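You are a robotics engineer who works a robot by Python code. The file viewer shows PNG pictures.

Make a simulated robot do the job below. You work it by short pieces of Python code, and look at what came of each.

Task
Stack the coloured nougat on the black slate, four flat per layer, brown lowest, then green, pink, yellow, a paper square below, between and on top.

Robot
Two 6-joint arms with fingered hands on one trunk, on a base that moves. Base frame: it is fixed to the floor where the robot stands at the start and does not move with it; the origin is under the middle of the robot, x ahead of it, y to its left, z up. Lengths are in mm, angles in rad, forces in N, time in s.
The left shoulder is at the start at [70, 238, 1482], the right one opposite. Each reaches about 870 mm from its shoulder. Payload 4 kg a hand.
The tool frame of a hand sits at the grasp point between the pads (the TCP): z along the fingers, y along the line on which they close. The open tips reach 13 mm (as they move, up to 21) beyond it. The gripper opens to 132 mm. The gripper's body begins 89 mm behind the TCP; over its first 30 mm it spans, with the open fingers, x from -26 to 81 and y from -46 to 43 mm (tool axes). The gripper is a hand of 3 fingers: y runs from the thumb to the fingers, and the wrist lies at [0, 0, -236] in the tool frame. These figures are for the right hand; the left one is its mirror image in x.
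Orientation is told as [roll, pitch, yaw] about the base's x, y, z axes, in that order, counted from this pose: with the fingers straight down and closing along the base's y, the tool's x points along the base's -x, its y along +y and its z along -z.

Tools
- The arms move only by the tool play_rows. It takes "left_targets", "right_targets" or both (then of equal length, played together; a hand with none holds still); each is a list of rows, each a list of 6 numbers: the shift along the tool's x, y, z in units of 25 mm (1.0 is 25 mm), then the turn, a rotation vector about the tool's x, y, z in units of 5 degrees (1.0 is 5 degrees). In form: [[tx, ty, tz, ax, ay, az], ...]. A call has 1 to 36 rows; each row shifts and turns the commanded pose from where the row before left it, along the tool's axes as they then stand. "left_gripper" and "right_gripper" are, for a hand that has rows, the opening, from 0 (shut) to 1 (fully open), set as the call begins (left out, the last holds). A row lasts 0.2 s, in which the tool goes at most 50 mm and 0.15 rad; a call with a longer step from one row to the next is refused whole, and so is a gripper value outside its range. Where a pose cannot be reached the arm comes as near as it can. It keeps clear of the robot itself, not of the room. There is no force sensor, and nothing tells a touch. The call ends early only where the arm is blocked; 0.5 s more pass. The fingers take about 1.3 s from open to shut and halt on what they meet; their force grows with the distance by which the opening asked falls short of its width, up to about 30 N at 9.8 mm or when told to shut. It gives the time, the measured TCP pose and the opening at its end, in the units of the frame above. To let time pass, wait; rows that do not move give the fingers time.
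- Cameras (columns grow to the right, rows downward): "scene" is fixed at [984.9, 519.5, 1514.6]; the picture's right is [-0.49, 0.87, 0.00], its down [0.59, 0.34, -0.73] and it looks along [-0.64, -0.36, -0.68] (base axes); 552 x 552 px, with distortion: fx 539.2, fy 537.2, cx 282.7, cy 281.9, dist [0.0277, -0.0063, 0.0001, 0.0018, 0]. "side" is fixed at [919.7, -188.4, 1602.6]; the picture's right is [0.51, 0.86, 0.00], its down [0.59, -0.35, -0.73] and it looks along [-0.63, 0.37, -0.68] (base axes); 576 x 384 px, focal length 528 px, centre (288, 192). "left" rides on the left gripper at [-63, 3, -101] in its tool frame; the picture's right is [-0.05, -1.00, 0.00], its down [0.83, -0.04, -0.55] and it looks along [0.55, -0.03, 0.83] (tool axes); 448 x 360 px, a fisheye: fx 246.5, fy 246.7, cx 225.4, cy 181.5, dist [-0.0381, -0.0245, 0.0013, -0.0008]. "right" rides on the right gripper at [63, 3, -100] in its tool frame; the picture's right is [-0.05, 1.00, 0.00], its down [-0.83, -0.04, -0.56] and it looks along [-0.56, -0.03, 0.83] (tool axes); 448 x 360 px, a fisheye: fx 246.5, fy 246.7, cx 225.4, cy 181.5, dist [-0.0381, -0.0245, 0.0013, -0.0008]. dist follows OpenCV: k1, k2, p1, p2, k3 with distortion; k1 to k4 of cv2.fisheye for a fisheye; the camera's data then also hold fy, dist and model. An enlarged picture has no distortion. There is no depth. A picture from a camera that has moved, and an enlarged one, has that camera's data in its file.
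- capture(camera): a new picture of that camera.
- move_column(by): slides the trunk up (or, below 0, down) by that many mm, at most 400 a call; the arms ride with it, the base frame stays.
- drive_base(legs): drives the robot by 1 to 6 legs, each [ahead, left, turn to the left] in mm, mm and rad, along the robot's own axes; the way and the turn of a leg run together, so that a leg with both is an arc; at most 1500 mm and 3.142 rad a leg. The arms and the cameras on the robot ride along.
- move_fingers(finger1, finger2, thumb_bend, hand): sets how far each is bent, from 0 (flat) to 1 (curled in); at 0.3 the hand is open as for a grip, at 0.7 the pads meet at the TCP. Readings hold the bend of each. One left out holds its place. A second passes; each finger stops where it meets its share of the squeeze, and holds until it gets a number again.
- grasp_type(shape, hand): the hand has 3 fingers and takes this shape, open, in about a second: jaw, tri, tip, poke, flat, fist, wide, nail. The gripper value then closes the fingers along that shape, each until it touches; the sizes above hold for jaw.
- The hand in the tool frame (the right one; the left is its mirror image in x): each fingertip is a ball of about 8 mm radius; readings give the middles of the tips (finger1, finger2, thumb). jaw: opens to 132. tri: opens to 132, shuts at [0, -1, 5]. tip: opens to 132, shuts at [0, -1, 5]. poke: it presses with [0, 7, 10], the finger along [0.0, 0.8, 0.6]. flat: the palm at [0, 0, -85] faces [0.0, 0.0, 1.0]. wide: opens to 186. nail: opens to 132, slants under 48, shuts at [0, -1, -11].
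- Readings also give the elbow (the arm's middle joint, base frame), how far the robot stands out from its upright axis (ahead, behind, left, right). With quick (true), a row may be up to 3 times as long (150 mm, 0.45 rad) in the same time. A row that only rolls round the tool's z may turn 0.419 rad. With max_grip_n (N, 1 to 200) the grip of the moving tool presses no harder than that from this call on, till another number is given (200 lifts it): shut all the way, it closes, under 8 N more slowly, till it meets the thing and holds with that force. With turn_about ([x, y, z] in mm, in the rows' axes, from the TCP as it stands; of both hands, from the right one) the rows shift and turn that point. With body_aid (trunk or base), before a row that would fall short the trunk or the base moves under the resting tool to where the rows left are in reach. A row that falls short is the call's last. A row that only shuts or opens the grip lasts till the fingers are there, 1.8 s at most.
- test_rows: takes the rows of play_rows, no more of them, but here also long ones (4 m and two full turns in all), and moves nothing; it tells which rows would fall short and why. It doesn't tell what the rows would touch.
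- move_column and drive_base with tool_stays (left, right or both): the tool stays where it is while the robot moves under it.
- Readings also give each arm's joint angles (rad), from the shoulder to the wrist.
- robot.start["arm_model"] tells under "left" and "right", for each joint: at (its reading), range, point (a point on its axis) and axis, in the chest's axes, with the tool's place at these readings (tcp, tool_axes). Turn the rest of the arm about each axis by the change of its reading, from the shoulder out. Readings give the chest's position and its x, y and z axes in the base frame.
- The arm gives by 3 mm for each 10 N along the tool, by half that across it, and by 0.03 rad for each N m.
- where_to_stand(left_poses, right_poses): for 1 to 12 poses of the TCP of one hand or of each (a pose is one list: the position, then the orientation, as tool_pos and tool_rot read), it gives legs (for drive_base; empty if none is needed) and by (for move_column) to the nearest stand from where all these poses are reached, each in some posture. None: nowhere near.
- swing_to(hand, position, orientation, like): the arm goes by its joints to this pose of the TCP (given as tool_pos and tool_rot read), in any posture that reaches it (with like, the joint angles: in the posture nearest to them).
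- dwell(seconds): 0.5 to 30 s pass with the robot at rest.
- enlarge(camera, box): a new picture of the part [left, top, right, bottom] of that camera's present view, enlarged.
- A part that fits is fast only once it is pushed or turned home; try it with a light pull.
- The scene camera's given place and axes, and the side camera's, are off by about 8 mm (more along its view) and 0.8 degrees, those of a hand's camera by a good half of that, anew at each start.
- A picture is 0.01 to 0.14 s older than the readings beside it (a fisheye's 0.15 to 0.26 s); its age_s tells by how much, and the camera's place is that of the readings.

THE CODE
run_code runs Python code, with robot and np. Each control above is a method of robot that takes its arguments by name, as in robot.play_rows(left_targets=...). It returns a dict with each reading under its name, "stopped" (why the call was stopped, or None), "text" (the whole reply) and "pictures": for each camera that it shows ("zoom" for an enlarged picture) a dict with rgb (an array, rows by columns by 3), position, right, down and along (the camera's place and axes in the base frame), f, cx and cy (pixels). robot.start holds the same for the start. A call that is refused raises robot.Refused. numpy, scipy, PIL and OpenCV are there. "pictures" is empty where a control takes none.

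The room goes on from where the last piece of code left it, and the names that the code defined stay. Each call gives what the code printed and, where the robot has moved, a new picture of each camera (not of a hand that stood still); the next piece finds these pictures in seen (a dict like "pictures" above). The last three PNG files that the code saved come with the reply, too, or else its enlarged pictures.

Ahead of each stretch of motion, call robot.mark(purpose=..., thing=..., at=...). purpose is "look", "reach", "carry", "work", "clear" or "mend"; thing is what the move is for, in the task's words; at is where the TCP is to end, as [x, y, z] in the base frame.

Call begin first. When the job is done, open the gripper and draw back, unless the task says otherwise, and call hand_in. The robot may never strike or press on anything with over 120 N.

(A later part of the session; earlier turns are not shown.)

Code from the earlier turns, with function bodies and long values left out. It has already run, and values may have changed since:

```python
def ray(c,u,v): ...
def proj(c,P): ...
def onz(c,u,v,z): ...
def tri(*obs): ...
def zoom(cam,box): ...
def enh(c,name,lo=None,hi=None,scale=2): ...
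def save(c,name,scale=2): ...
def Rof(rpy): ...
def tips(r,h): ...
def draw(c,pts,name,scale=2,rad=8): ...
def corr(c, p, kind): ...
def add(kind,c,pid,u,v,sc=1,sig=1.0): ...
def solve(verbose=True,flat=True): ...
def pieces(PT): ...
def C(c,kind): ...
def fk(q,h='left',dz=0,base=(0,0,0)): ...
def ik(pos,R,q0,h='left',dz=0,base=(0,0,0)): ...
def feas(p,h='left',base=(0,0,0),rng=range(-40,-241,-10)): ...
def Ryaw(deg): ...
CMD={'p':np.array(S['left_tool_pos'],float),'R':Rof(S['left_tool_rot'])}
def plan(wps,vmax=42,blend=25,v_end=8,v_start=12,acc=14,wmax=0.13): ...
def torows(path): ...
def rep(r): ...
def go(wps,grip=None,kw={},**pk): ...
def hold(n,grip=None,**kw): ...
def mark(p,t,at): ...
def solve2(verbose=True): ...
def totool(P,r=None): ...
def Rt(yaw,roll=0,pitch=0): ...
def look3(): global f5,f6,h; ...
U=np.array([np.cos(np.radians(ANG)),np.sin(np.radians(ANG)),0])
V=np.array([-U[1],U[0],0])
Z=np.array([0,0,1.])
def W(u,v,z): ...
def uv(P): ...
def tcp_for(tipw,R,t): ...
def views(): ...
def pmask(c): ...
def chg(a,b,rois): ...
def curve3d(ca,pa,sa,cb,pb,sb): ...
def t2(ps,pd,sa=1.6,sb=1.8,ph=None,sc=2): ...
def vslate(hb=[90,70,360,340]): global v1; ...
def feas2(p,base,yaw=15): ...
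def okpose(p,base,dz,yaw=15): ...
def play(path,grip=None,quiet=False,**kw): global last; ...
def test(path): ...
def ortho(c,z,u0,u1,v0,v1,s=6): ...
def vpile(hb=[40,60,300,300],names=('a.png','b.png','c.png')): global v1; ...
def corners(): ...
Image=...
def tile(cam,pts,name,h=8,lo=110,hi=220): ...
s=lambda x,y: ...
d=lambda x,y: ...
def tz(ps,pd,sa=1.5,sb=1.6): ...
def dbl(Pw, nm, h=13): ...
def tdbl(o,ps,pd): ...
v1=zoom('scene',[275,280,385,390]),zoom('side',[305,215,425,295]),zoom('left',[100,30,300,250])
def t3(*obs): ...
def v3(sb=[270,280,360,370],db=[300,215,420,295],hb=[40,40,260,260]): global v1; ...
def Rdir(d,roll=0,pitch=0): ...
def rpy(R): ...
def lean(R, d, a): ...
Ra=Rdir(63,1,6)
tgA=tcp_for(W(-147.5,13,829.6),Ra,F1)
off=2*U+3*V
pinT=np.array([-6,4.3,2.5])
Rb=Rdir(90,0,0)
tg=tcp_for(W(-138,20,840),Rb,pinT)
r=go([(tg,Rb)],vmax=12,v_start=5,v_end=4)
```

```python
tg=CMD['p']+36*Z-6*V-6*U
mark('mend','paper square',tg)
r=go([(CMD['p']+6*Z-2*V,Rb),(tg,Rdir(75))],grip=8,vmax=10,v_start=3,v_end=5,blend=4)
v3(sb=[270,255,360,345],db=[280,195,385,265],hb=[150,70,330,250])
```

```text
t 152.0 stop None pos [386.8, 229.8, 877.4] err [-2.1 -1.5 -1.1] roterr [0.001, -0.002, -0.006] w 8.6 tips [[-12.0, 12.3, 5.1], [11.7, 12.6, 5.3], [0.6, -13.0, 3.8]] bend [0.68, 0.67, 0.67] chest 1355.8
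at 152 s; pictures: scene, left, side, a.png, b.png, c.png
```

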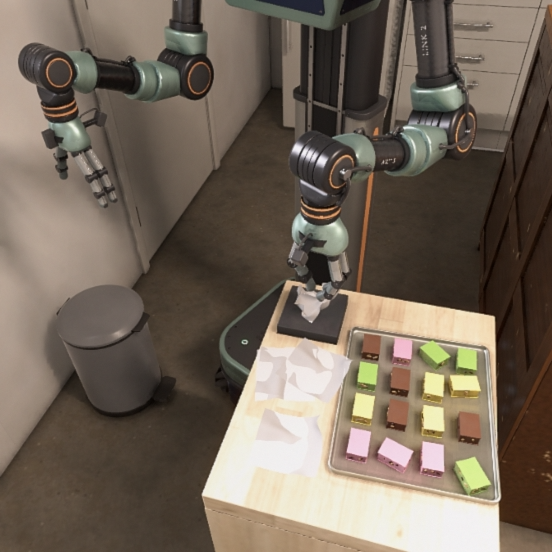

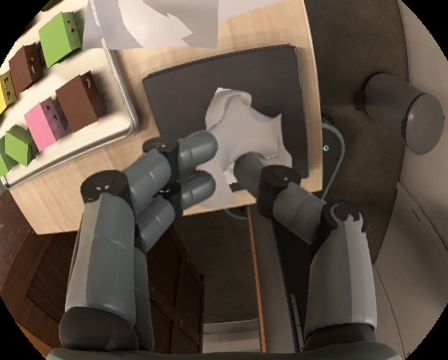

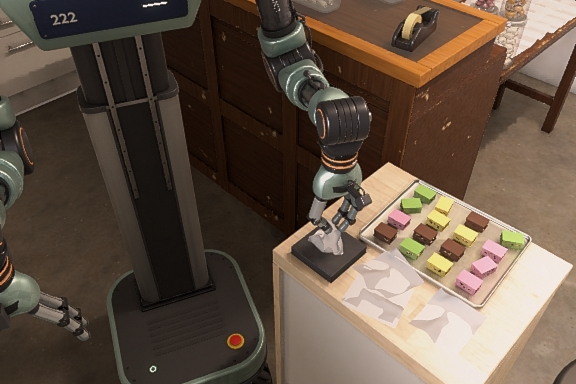

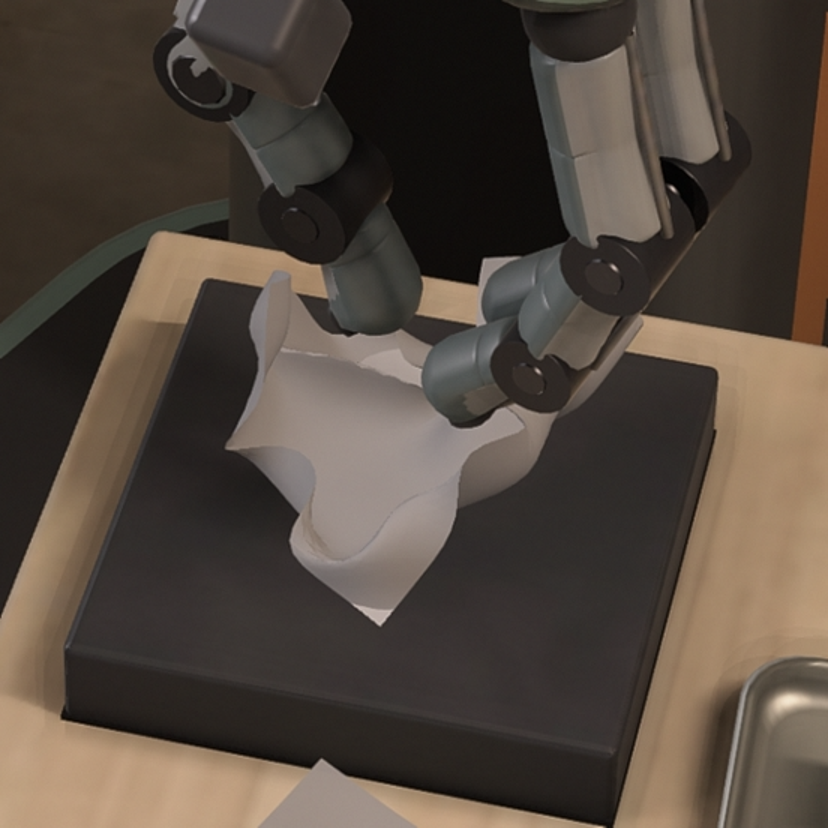

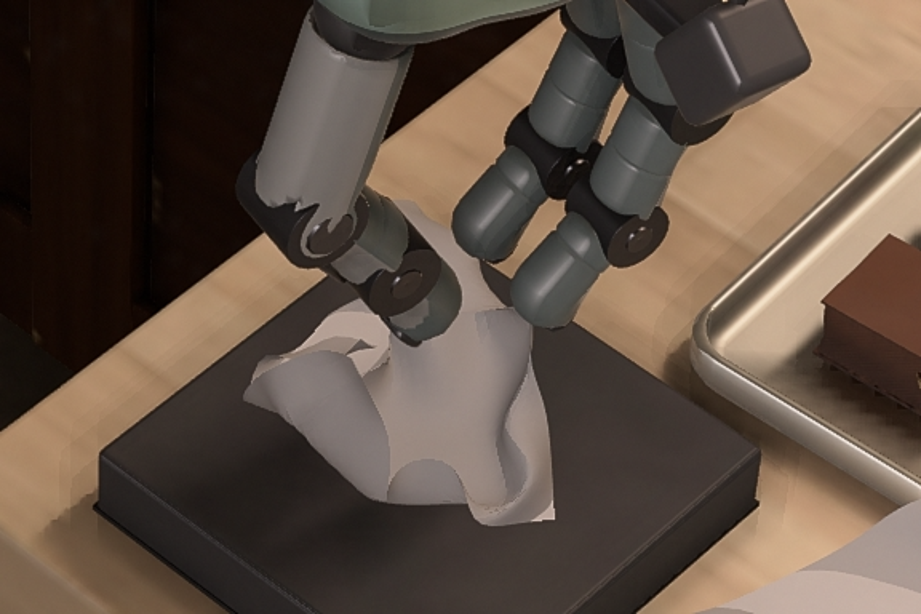

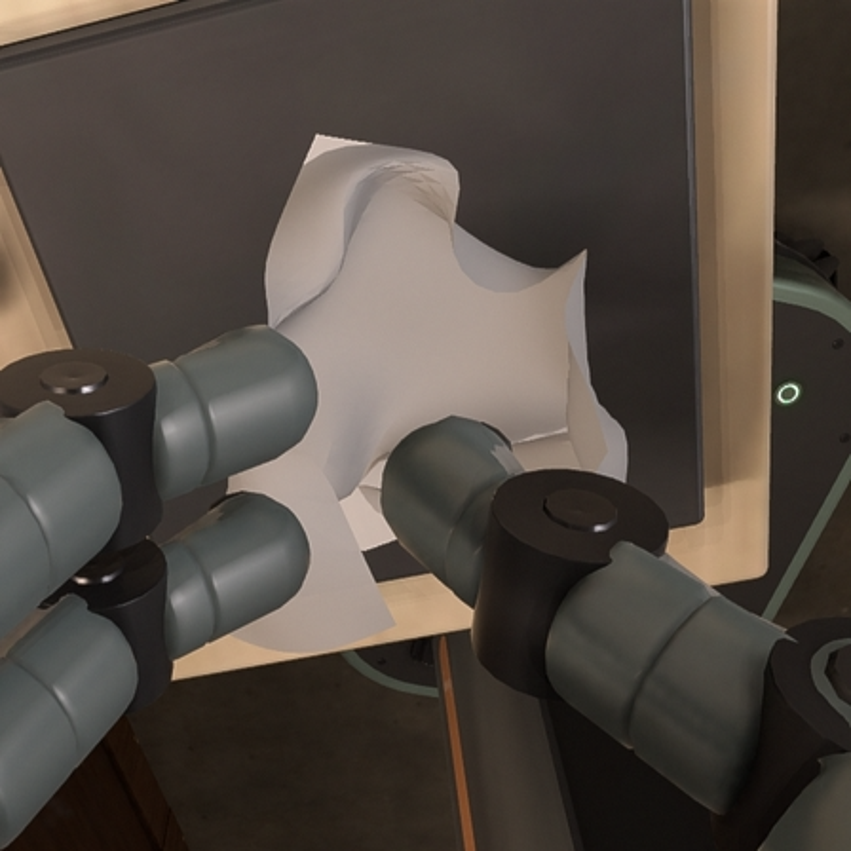

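```python
cs_,cd_,cl_=C(v1[0],'scene'),C(v1[1],'side'),C(v1[2],'left')
print('tab corner');t2((382,626),(554,519),1.5,1.6,(316,134),1.9)
print('far rim');t2((226,447),(387,502),1.5,1.6,(586,250),1.9)
print('roof corner');t2((484,258),None,1.5,1.6,(395,625),1.9)
print('left apex');t2((524,425),(530,315),1.5,1.6)
print('left rim')
curve3d(cs_,[(382,626),(420,580),(450,530),(458,490),(468,455),(500,440),(524,425)],1.5,cd_,[(554,519),(551,460),(540,410),(528,370),(531,335),(520,310)],1.6)
print('right wall top')
curve3d(cs_,[(226,447),(250,410),(268,370),(288,320),(289,280),(277,272),(252,312),(250,335)],1.5,cd_,[(387,502),(385,450),(372,405),(352,368),(330,350),(300,352),(265,360),(245,400)],1.6)
print('ridge')
curve3d(cs_,[(280,349),(320,354),(370,368),(420,386)],1.5,cd_,[(360,380),(375,370),(388,358),(390,335)],1.6)
im,f=ortho(cl_,835,-215,-95,-60,60,7);Image.fromarray(im).save('a.png')
```

```text
tab corner
[-121.3    5.5  821.8] [np.float64(0.5), np.float64(0.8), np.float64(1.0)]
far rim
[-140.5  -29.1  840.8] [np.float64(0.7), np.float64(0.6), np.float64(1.0)]
roof corner
[-188.8    8.8  854.5] [np.float64(0.8), np.float64(0.8)]
left apex
[-149.1   25.2  851.8] [np.float64(0.9), np.float64(0.9)]
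left rim
(382, 626) [553.9 518. ] [-122.5    5.6  821.1] 0.0
(420, 580) [551.3 465.7] [-128.7   11.3  828.6] 0.0
(450, 530) [541.4 416.4] [-135.6   15.2  836.1] 0.0
(458, 490) [532.5 385. ] [-139.2   15.7  843.2] 0.0
(468, 455) [529.3 354.4] [-141.7   16.8  850.2] 0.0
(500, 440) [528.5 329.2] [-146.2   21.8  850.9] 0.0
(524, 425) [520.2 310.4] [-151.5   25.2  850.5] 0.1
right wall top
(226, 447) [386.9 498.3] [-141.3  -29.1  841.1] 0.0
(250, 410) [385.3 458.2] [-145.4  -25.5  847.9] 0.0
(268, 370) [376.7 421.3] [-150.2  -23.4  854.2] 0.0
(288, 320) [357.2 377.7] [-157.9  -21.5  860.5] 0.0
(289, 280) [332.5 352. ] [-164.   -22.8  864.8] 0.0
(277, 272) [332.  351.6] [-162.5  -24.8  867.7] 0.0
(252, 312) [361.9 386.3] [-152.   -26.9  866.7] 0.0
(250, 335) [370.8 402.8] [-149.5  -26.6  863.2] 0.0
ridge
(280, 349) [360. 380.] [-156.1  -21.3  857.5] 2.4
(320, 354) [360. 380.] [-161.5  -15.6  850.8] 0.9
(370, 368) [365.4 376.4] [-167.    -7.6  842.7] 0.0
(420, 386) [382.1 363.5] [-170.     1.6  837.2] 0.0
at 152 s; pictures: a.png
```

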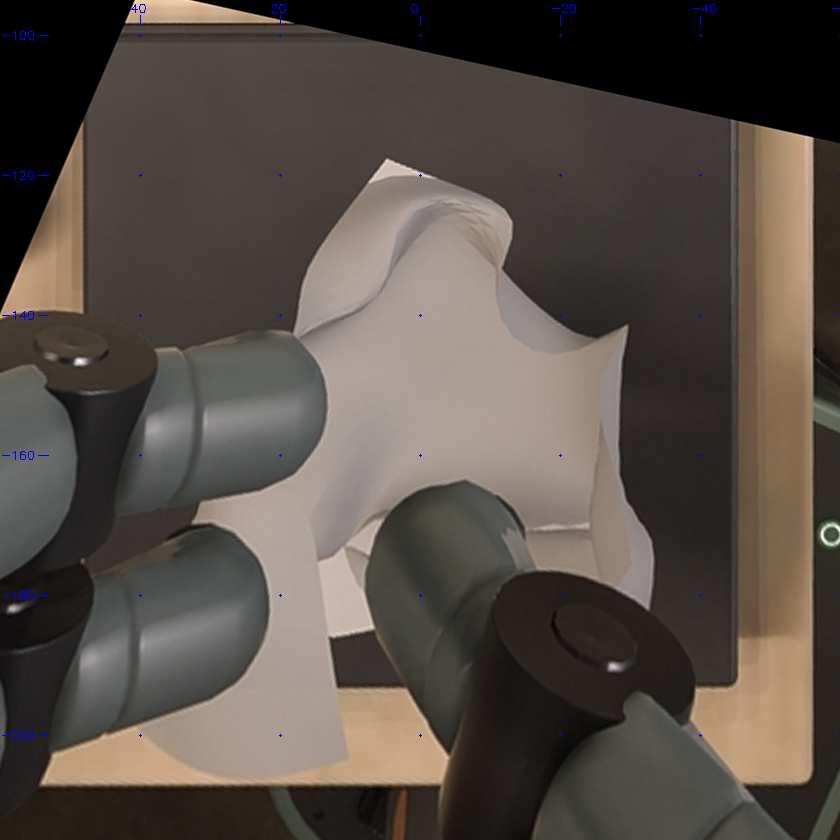

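```python
Rw=Rdir(65,10,0)
c0=W(-138.5,-2.5,0)
mark('mend','paper square',c0+838*Z)
r=robot.move_fingers(finger1=.715,finger2=.715,thumb_bend=.715,hand='left');last=r
r=go([(c0+872*Z,Rw),(c0+853*Z,Rw)],vmax=10,v_start=5,v_end=4,blend=4)
print([uv(t) for t in tips(r,'left')])
v3(sb=[270,255,360,345],db=[280,195,385,265],hb=[150,70,330,250])
```

```text
t 154.4 stop None pos [401.4, 219.3, 852.7] err [-1.8 -3.1 -0.3] roterr [-0.0, -0.003, -0.001] w 2.6 tips [[-12.4, 6.0, 4.3], [12.5, 6.1, 3.8], [-0.2, -7.2, 3.1]] bend [0.71, 0.71, 0.71] chest 1355.8
[array([-127.6,   -5.7,  847.5]), array([-150. ,    5.1,  847.9]), array([-144. ,  -12.1,  850.9])]
at 154 s; pictures: scene, left, side, a.png, b.png, c.png
```

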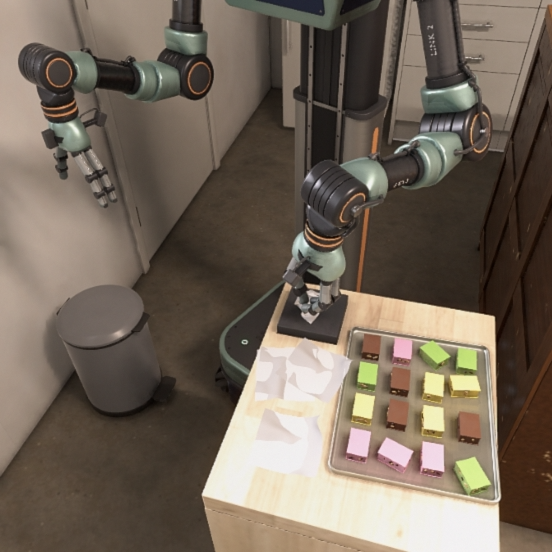

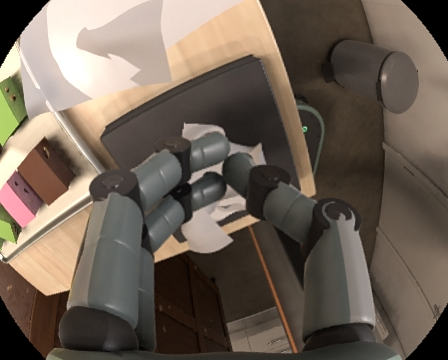

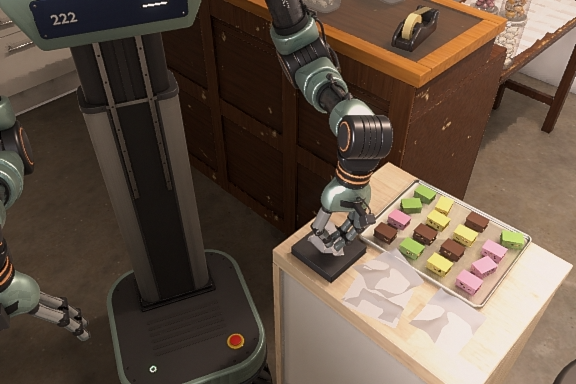

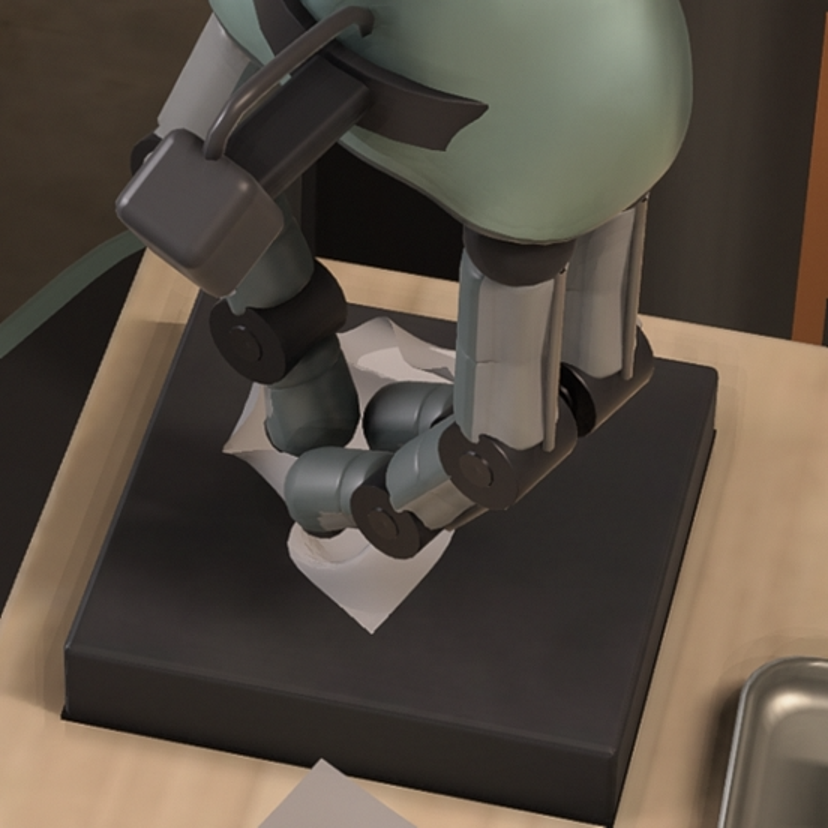

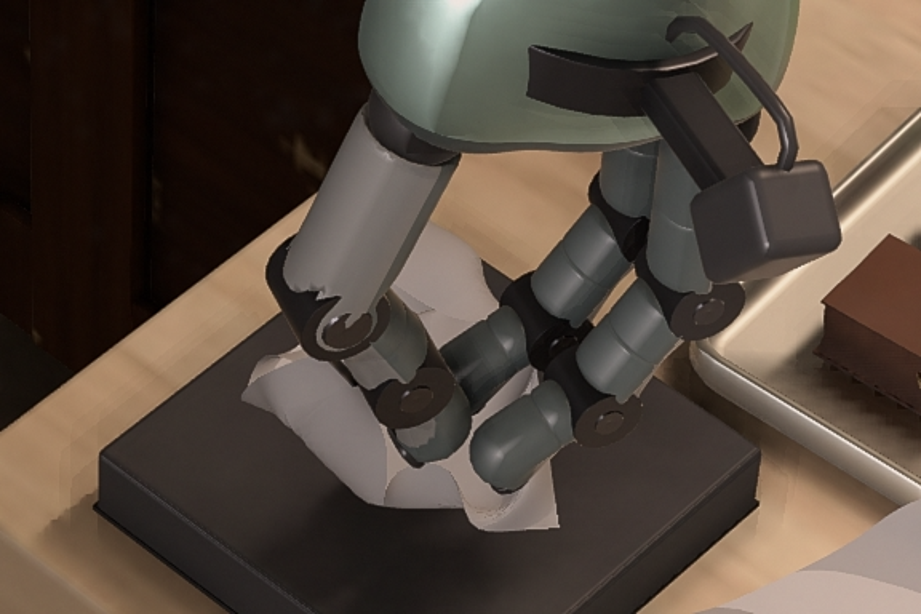

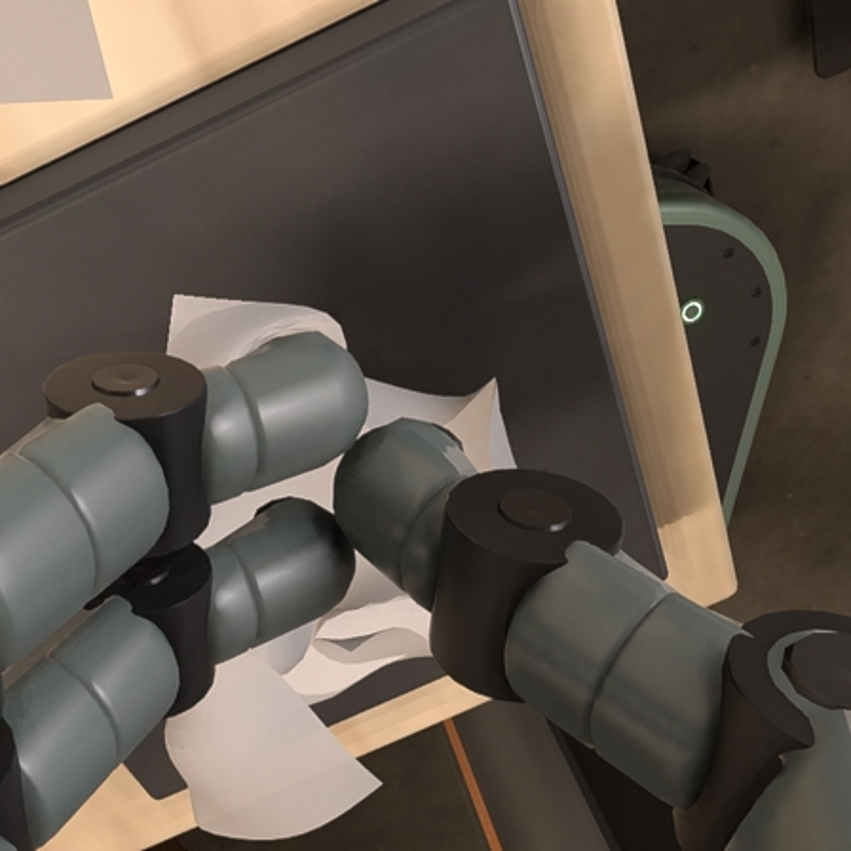

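```python
Rw2=Rdir(68,1,0)
r=go([(c0+838.5*Z,Rw2)],vmax=5,v_start=3,v_end=3)
print([uv(t) for t in tips(r,'left')])
v3(sb=[270,255,360,345],db=[280,195,385,265],hb=[130,60,330,260])
```

```text
t 155.5 stop None pos [402.2, 220.6, 837.8] err [-1.  -1.8 -0.7] roterr [0.0, -0.002, 0.001] w 1.4 tips [[-12.0, 5.5, 3.1], [12.5, 6.1, 3.8], [-0.2, -7.2, 3.1]] bend [0.72, 0.71, 0.71] chest 1355.8
[array([-126.7,   -3.4,  834.6]), array([-149.2,    6.2,  833.9]), array([-142.4,  -10.8,  834.8])]
at 156 s; pictures: scene, left, side, a.png, b.png, c.png
```

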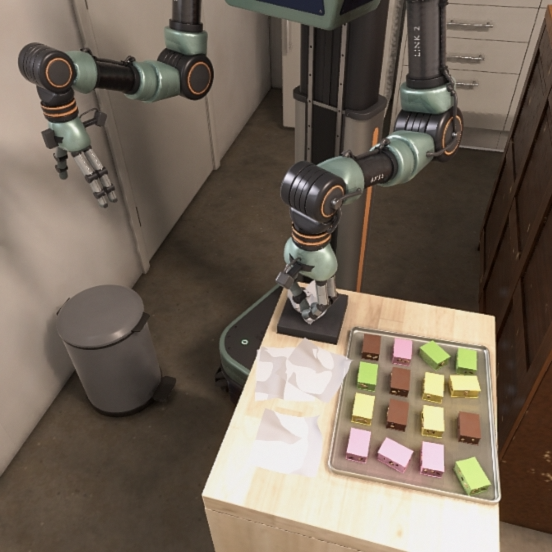

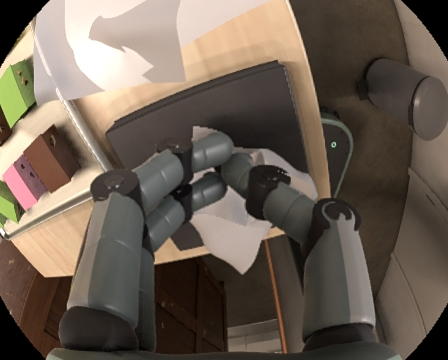

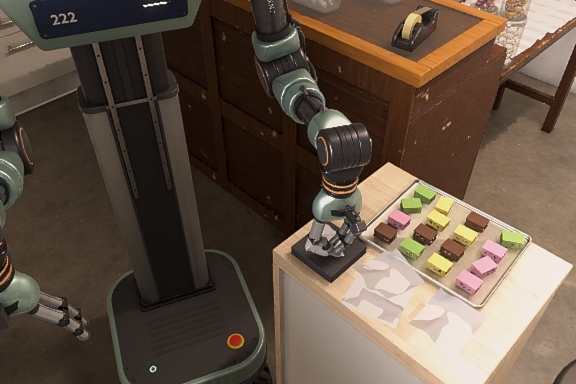

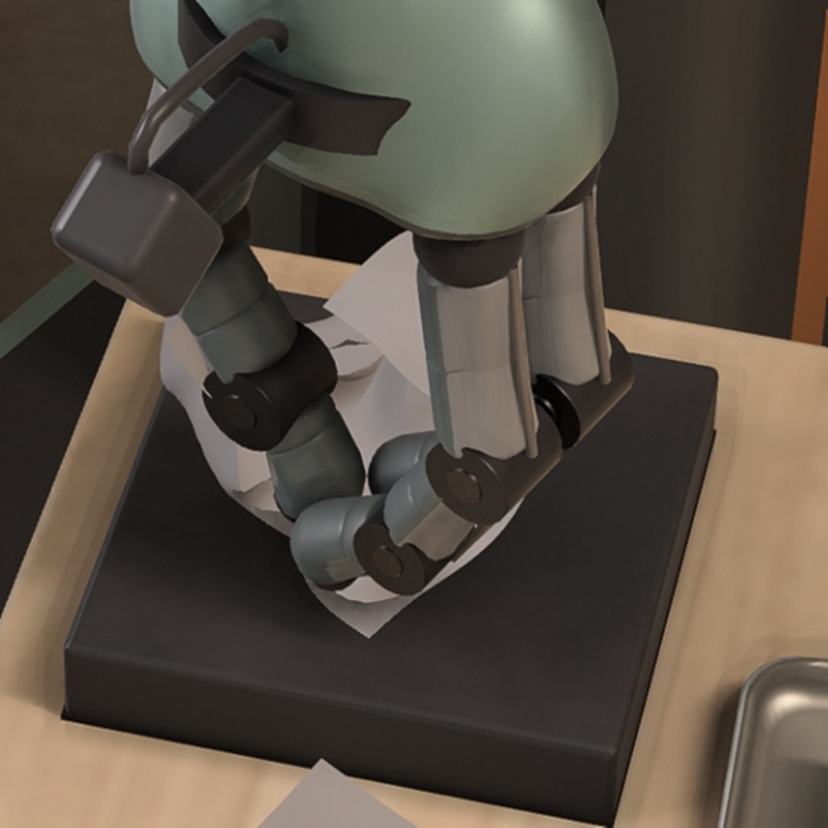

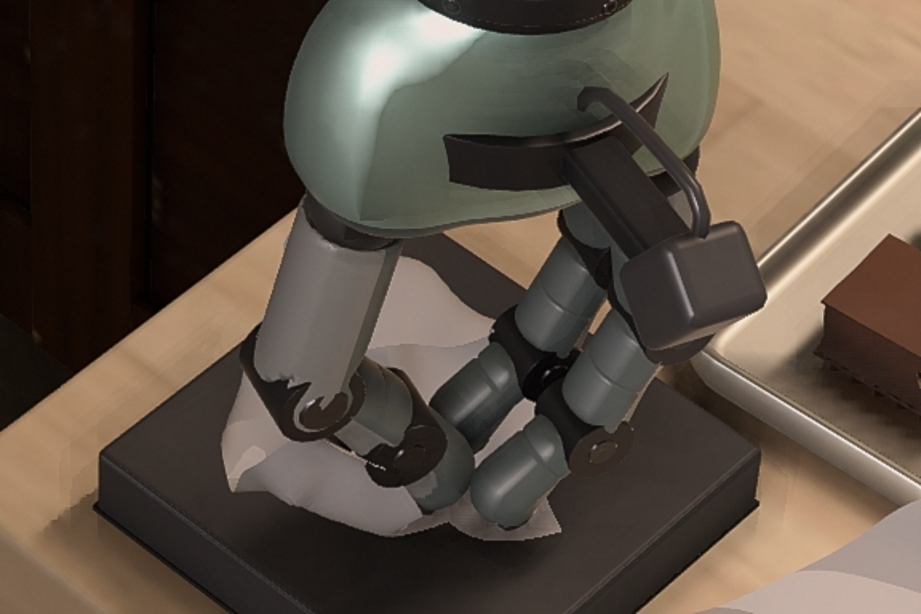

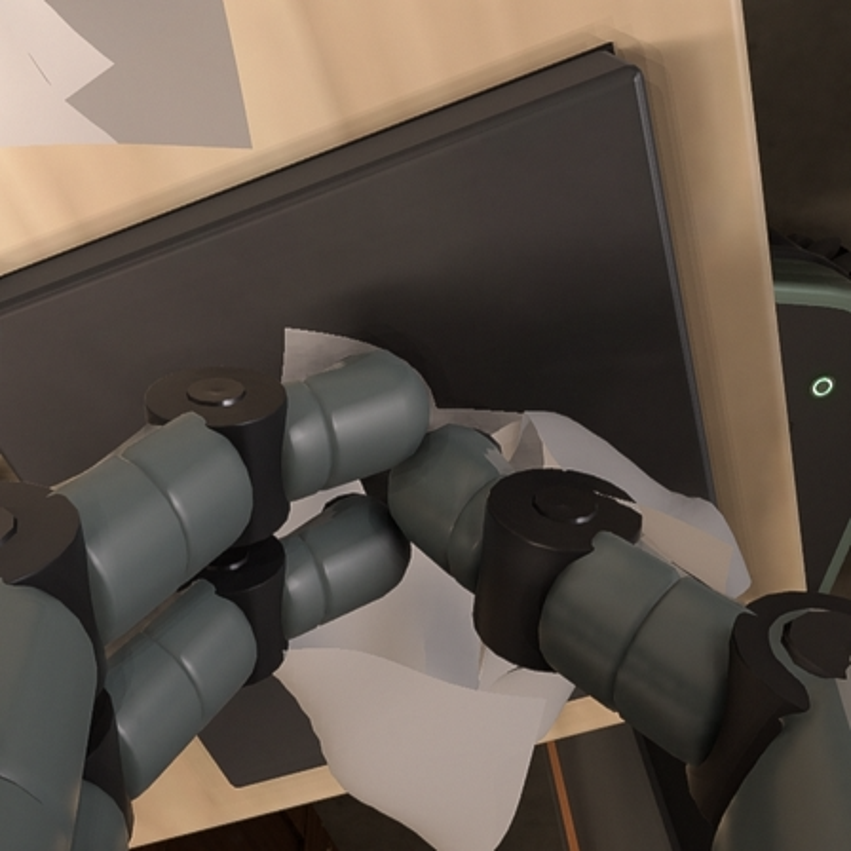

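```python
mark('mend','paper square',CMD['p'])
r=go([(CMD['p']+1.0*Z,Rw2)],grip=22,vmax=5,v_start=3,v_end=3)
r=hold(1,quiet=True)
print([uv(t) for t in tips(r,'left')])
v3(sb=[270,255,360,345],db=[280,195,385,265],hb=[130,60,330,260])
```

```text
t 157.1 stop None pos [402.5, 220.4, 838.7] err [-0.7 -2.  -0.8] roterr [0.0, -0.002, 0.001] w 16.1 tips [[-12.0, 15.2, 5.1], [12.0, 12.2, 5.0], [-0.1, -15.4, 2.8]] bend [0.66, 0.67, 0.65] chest 1355.8
[array([-121.4,    8.2,  833.5]), array([-144.8,   17.3,  834. ]), array([-146.9,  -23.2,  835.6])]
at 158 s; pictures: scene, left, side, a.png, b.png, c.png
```

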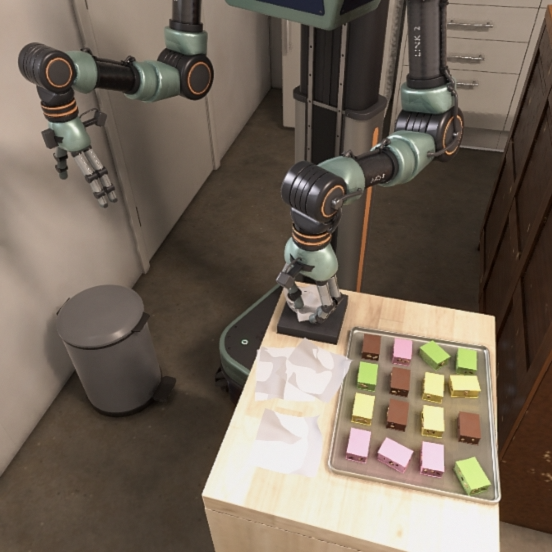

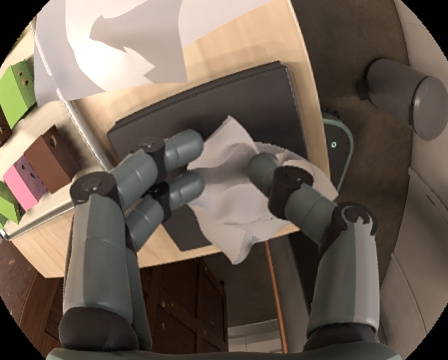

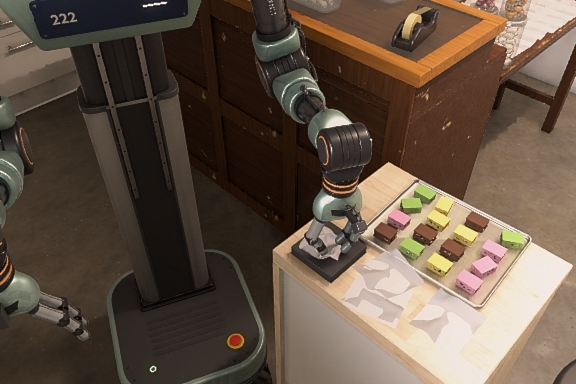

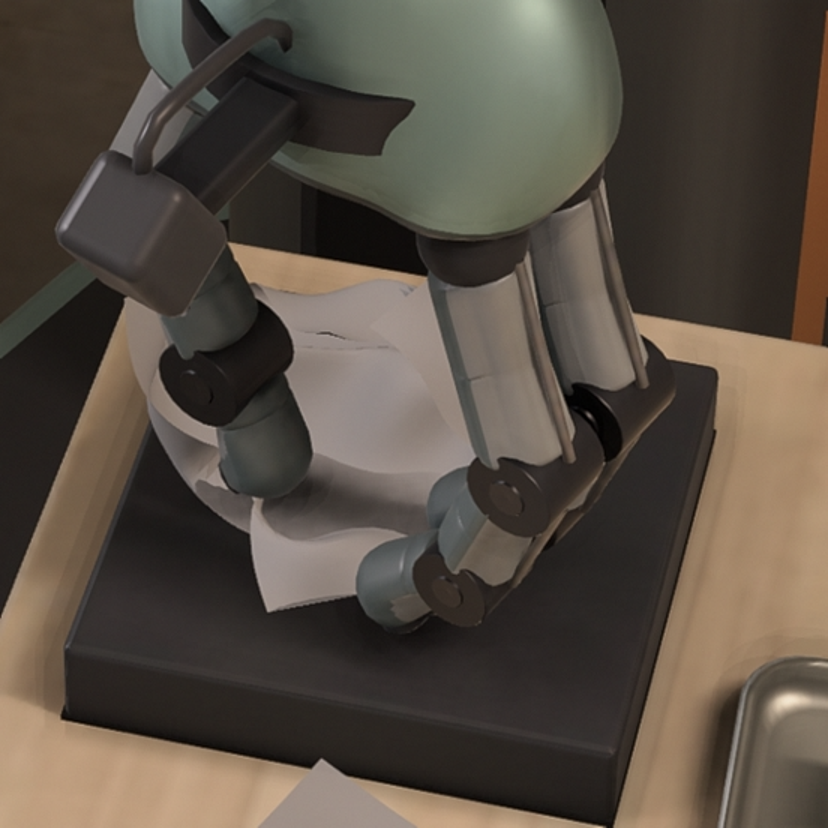

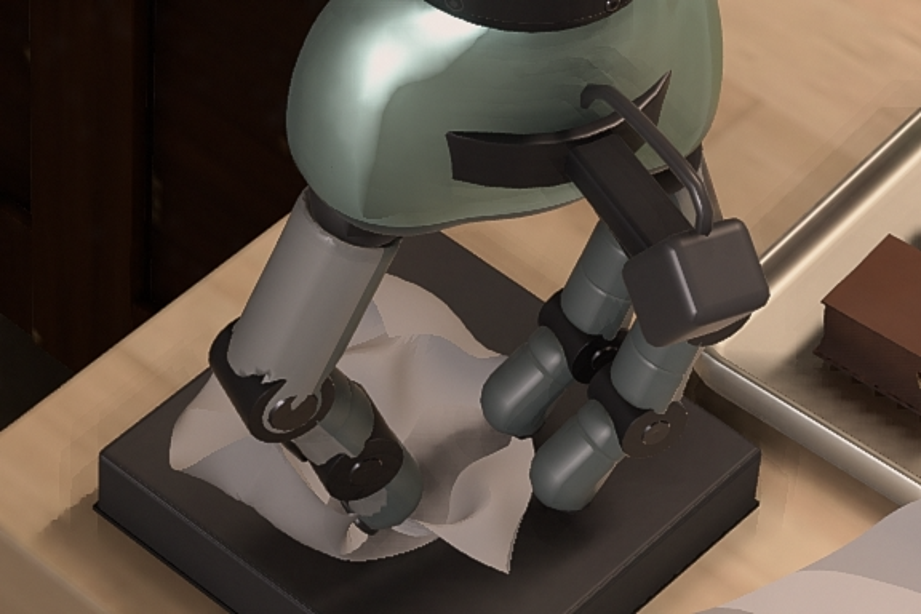

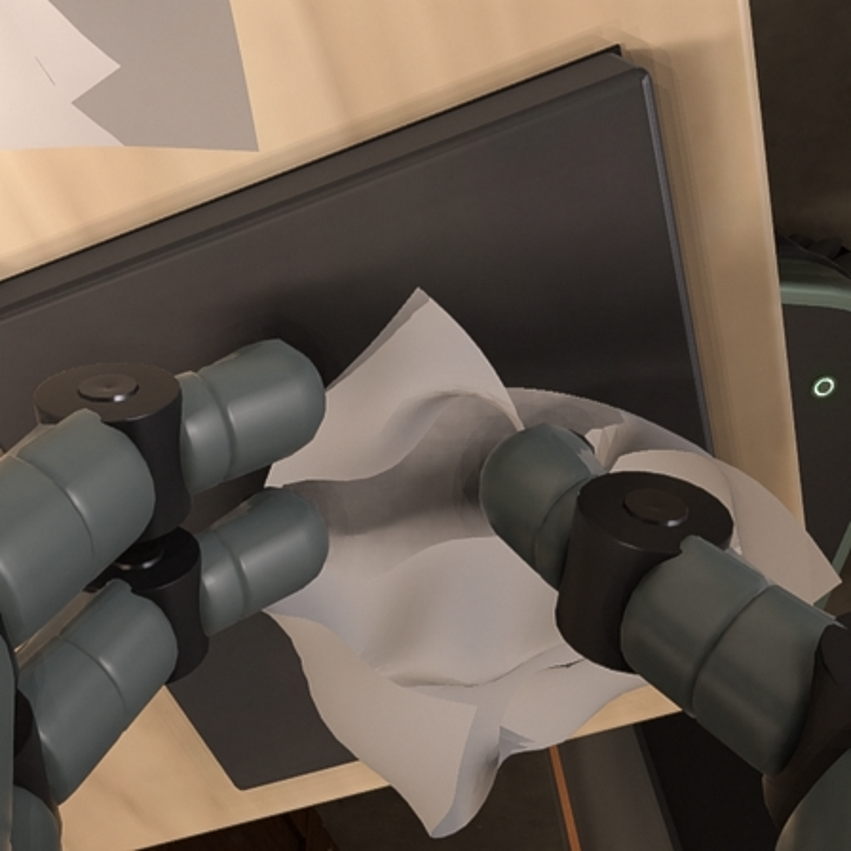

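```python
tg=CMD['p']+45*Z+14*U+10*V
mark('mend','paper square',tg)
r=go([(CMD['p']+20*Z,Rw2),(tg,Rdir(60))],vmax=14,v_start=4,v_end=5,blend=10)
v3(sb=[265,260,355,350],db=[280,200,385,270],hb=[170,60,350,240])
```

```text
t 159.0 stop None pos [412.2, 233.3, 884.9] err [-2.  -2.3  0.4] roterr [-0.003, 0.001, -0.002] w 21.7 tips [[-12.2, 18.9, 5.1], [12.9, 18.6, 4.6], [-0.3, -19.8, 3.6]] bend [0.63, 0.63, 0.64] chest 1355.8
at 159 s; pictures: scene, left, side, a.png, b.png, c.png
```

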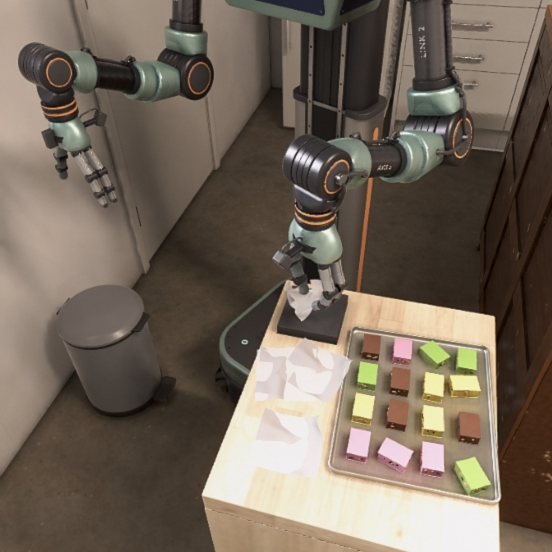

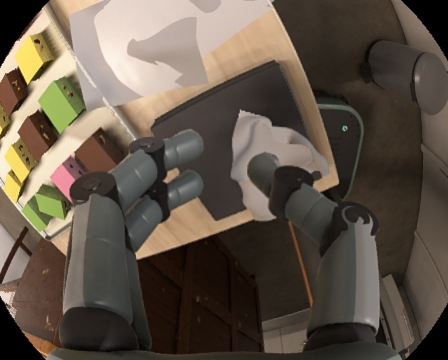

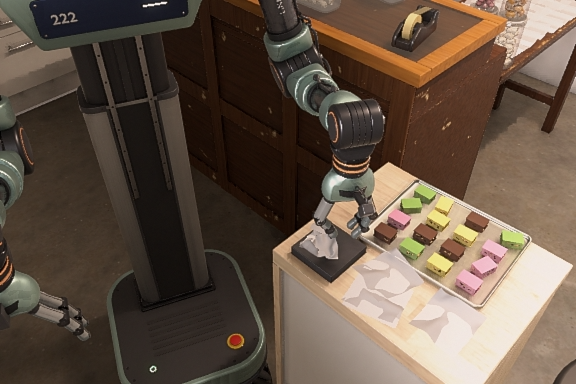

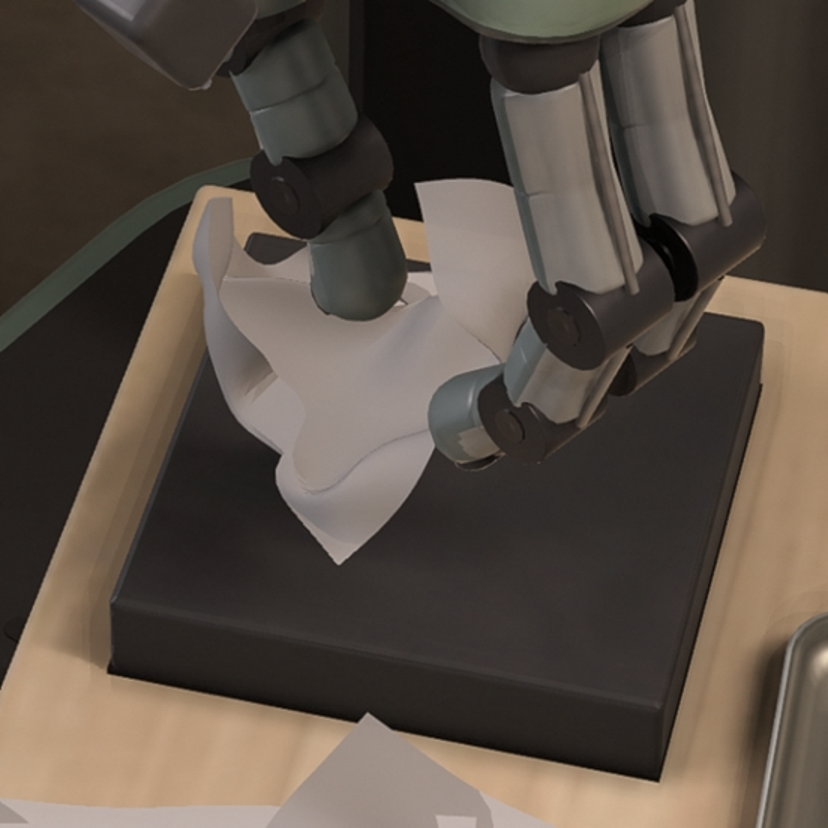

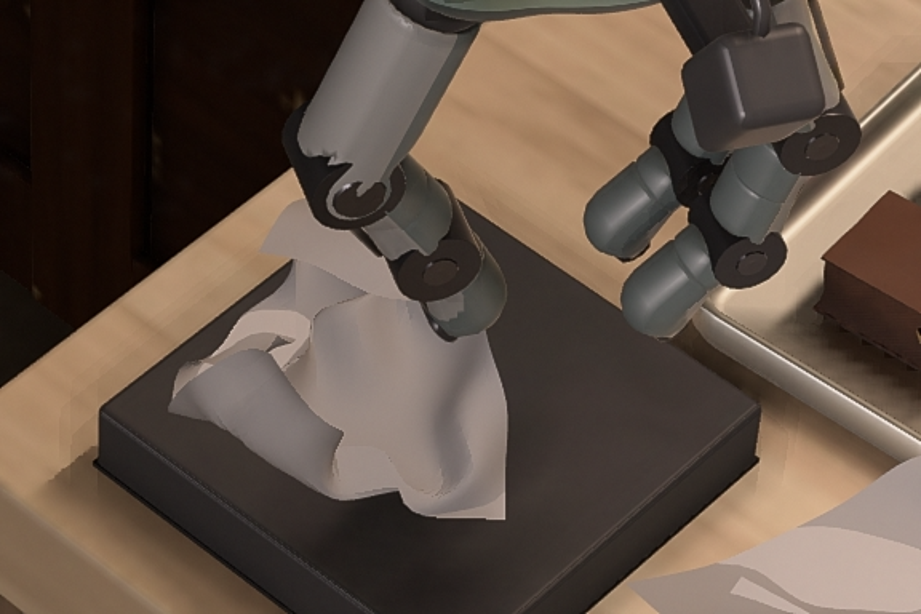

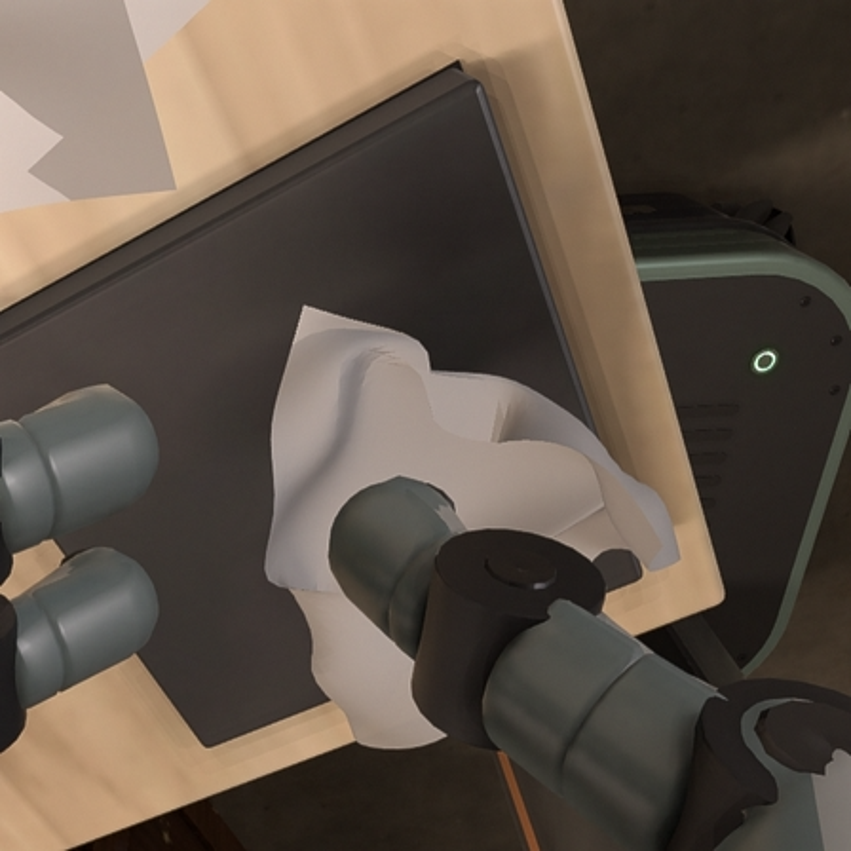

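```python
cs_,cd_,cl_=C(v1[0],'scene'),C(v1[1],'side'),C(v1[2],'left')
print('tab corner');t2((338,565),(505,520),1.5,1.6,(303,305),1.9)
print('far edge');t2((276,478),(410,517),1.5,1.6,(422,342),1.9)
print('left rim')
curve3d(cl_,[(293,340),(280,380),(271,430),(272,490),(267,550),(272,585)],1.9,cd_,[(505,520),(506,470),(508,420),(498,380),(485,340),(470,305)],1.6)
print('roof corner');t2((414,182),(260,250),1.5,1.6)
print('right wall');t2((230,198),(245,348),1.5,1.6,(645,570),1.9)
im,f=ortho(cl_,824,-215,-95,-60,60,7);Image.fromarray(im).save('a.png')
```

```text
tab corner
[-121.5  -11.   821. ] [np.float64(0.4), np.float64(0.5), np.float64(0.8)]
far edge
[-135.6  -26.9  825. ] [np.float64(1.1), np.float64(1.0), np.float64(0.8)]
left rim
(293, 340) [505.5 497.4] [-126.3   -6.   819.9] 0.0
(280, 380) [506.3 463.1] [-130.5   -1.2  823.8] 0.0
(271, 430) [506.9 415.7] [-134.7    3.1  832.5] 0.0
(272, 490) [494.2 368.2] [-142.1    6.8  839.1] 0.0
(267, 550) [479.  326.1] [-151.7   12.7  840.6] 0.0
(272, 585) [470.3 305.6] [-156.4   14.3  843.2] 0.7
roof corner
[-192.6  -14.2  854.4] [np.float64(0.1), np.float64(0.1)]
right wall
[-169.5  -43.6  863.8] [np.float64(1.0), np.float64(0.5), np.float64(1.1)]
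at 159 s; pictures: a.png
```

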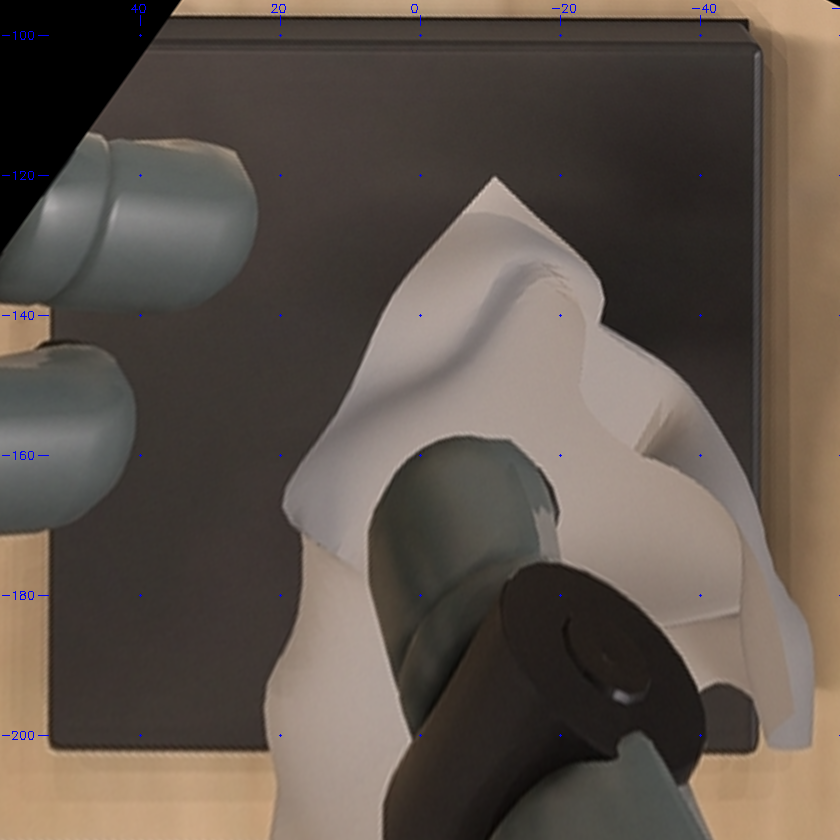

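```python
F2w=np.array([12,58,5.0])
Rc=Rdir(32,20,-6)
tgB=tcp_for(W(-142,-12,829.6),Rc,F2w)
path=plan([(tgB+42*Z,Rc),(tgB+10*Z,Rc),(tgB,Rc)],vmax=20,v_start=6,v_end=2,blend=[15,3])
print(len(path),test(path))
mark('mend','paper square',tgB)
r=play(path[:-3],grip=100)
print([uv(t) for t in tips(r,'left')])
v3(sb=[265,260,355,350],db=[280,200,385,270],hb=[60,60,300,260])
rest=path[-3:];print([uv(p[0]+p[1]@F2w) for p in path])
```

```text
9 every row is in reach
left fingertips at the last pose, as now bent (base frame): [[393.0, 169.0, 845.0], [375.0, 185.0, 842.0], [358.0, 152.0, 858.0]]
t 160.7 stop None pos [372.7, 167.7, 890.6] err [-0.9 -1.1  0.5] roterr [0.003, 0.001, -0.007] w 99.2 tips [[-11.9, 58.1, 4.6], [12.5, 57.8, 6.0], [-0.1, -59.4, 4.7]] bend [0.4, 0.4, 0.4] chest 1355.8
[array([-129.2,  -32.1,  867.9]), array([-142.5,  -11.9,  864.2]), array([-231.6,  -76.5,  906.3])]
[array([-109.5,   55.7,  878.5]), array([-115.7,   42.1,  876.8]), array([-122.3,   27.8,  875.1]), array([-129.5,   12.9,  873.6]), array([-136.8,   -2.2,  871.6]), array([-140.9,  -10.9,  864.4]), array([-142. ,  -12. ,  847.4]), array([-142.,  -12.,  835.]), array([-142. ,  -12. ,  829.6])]
at 161 s; pictures: scene, left, side, a.png, b.png, c.png
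```

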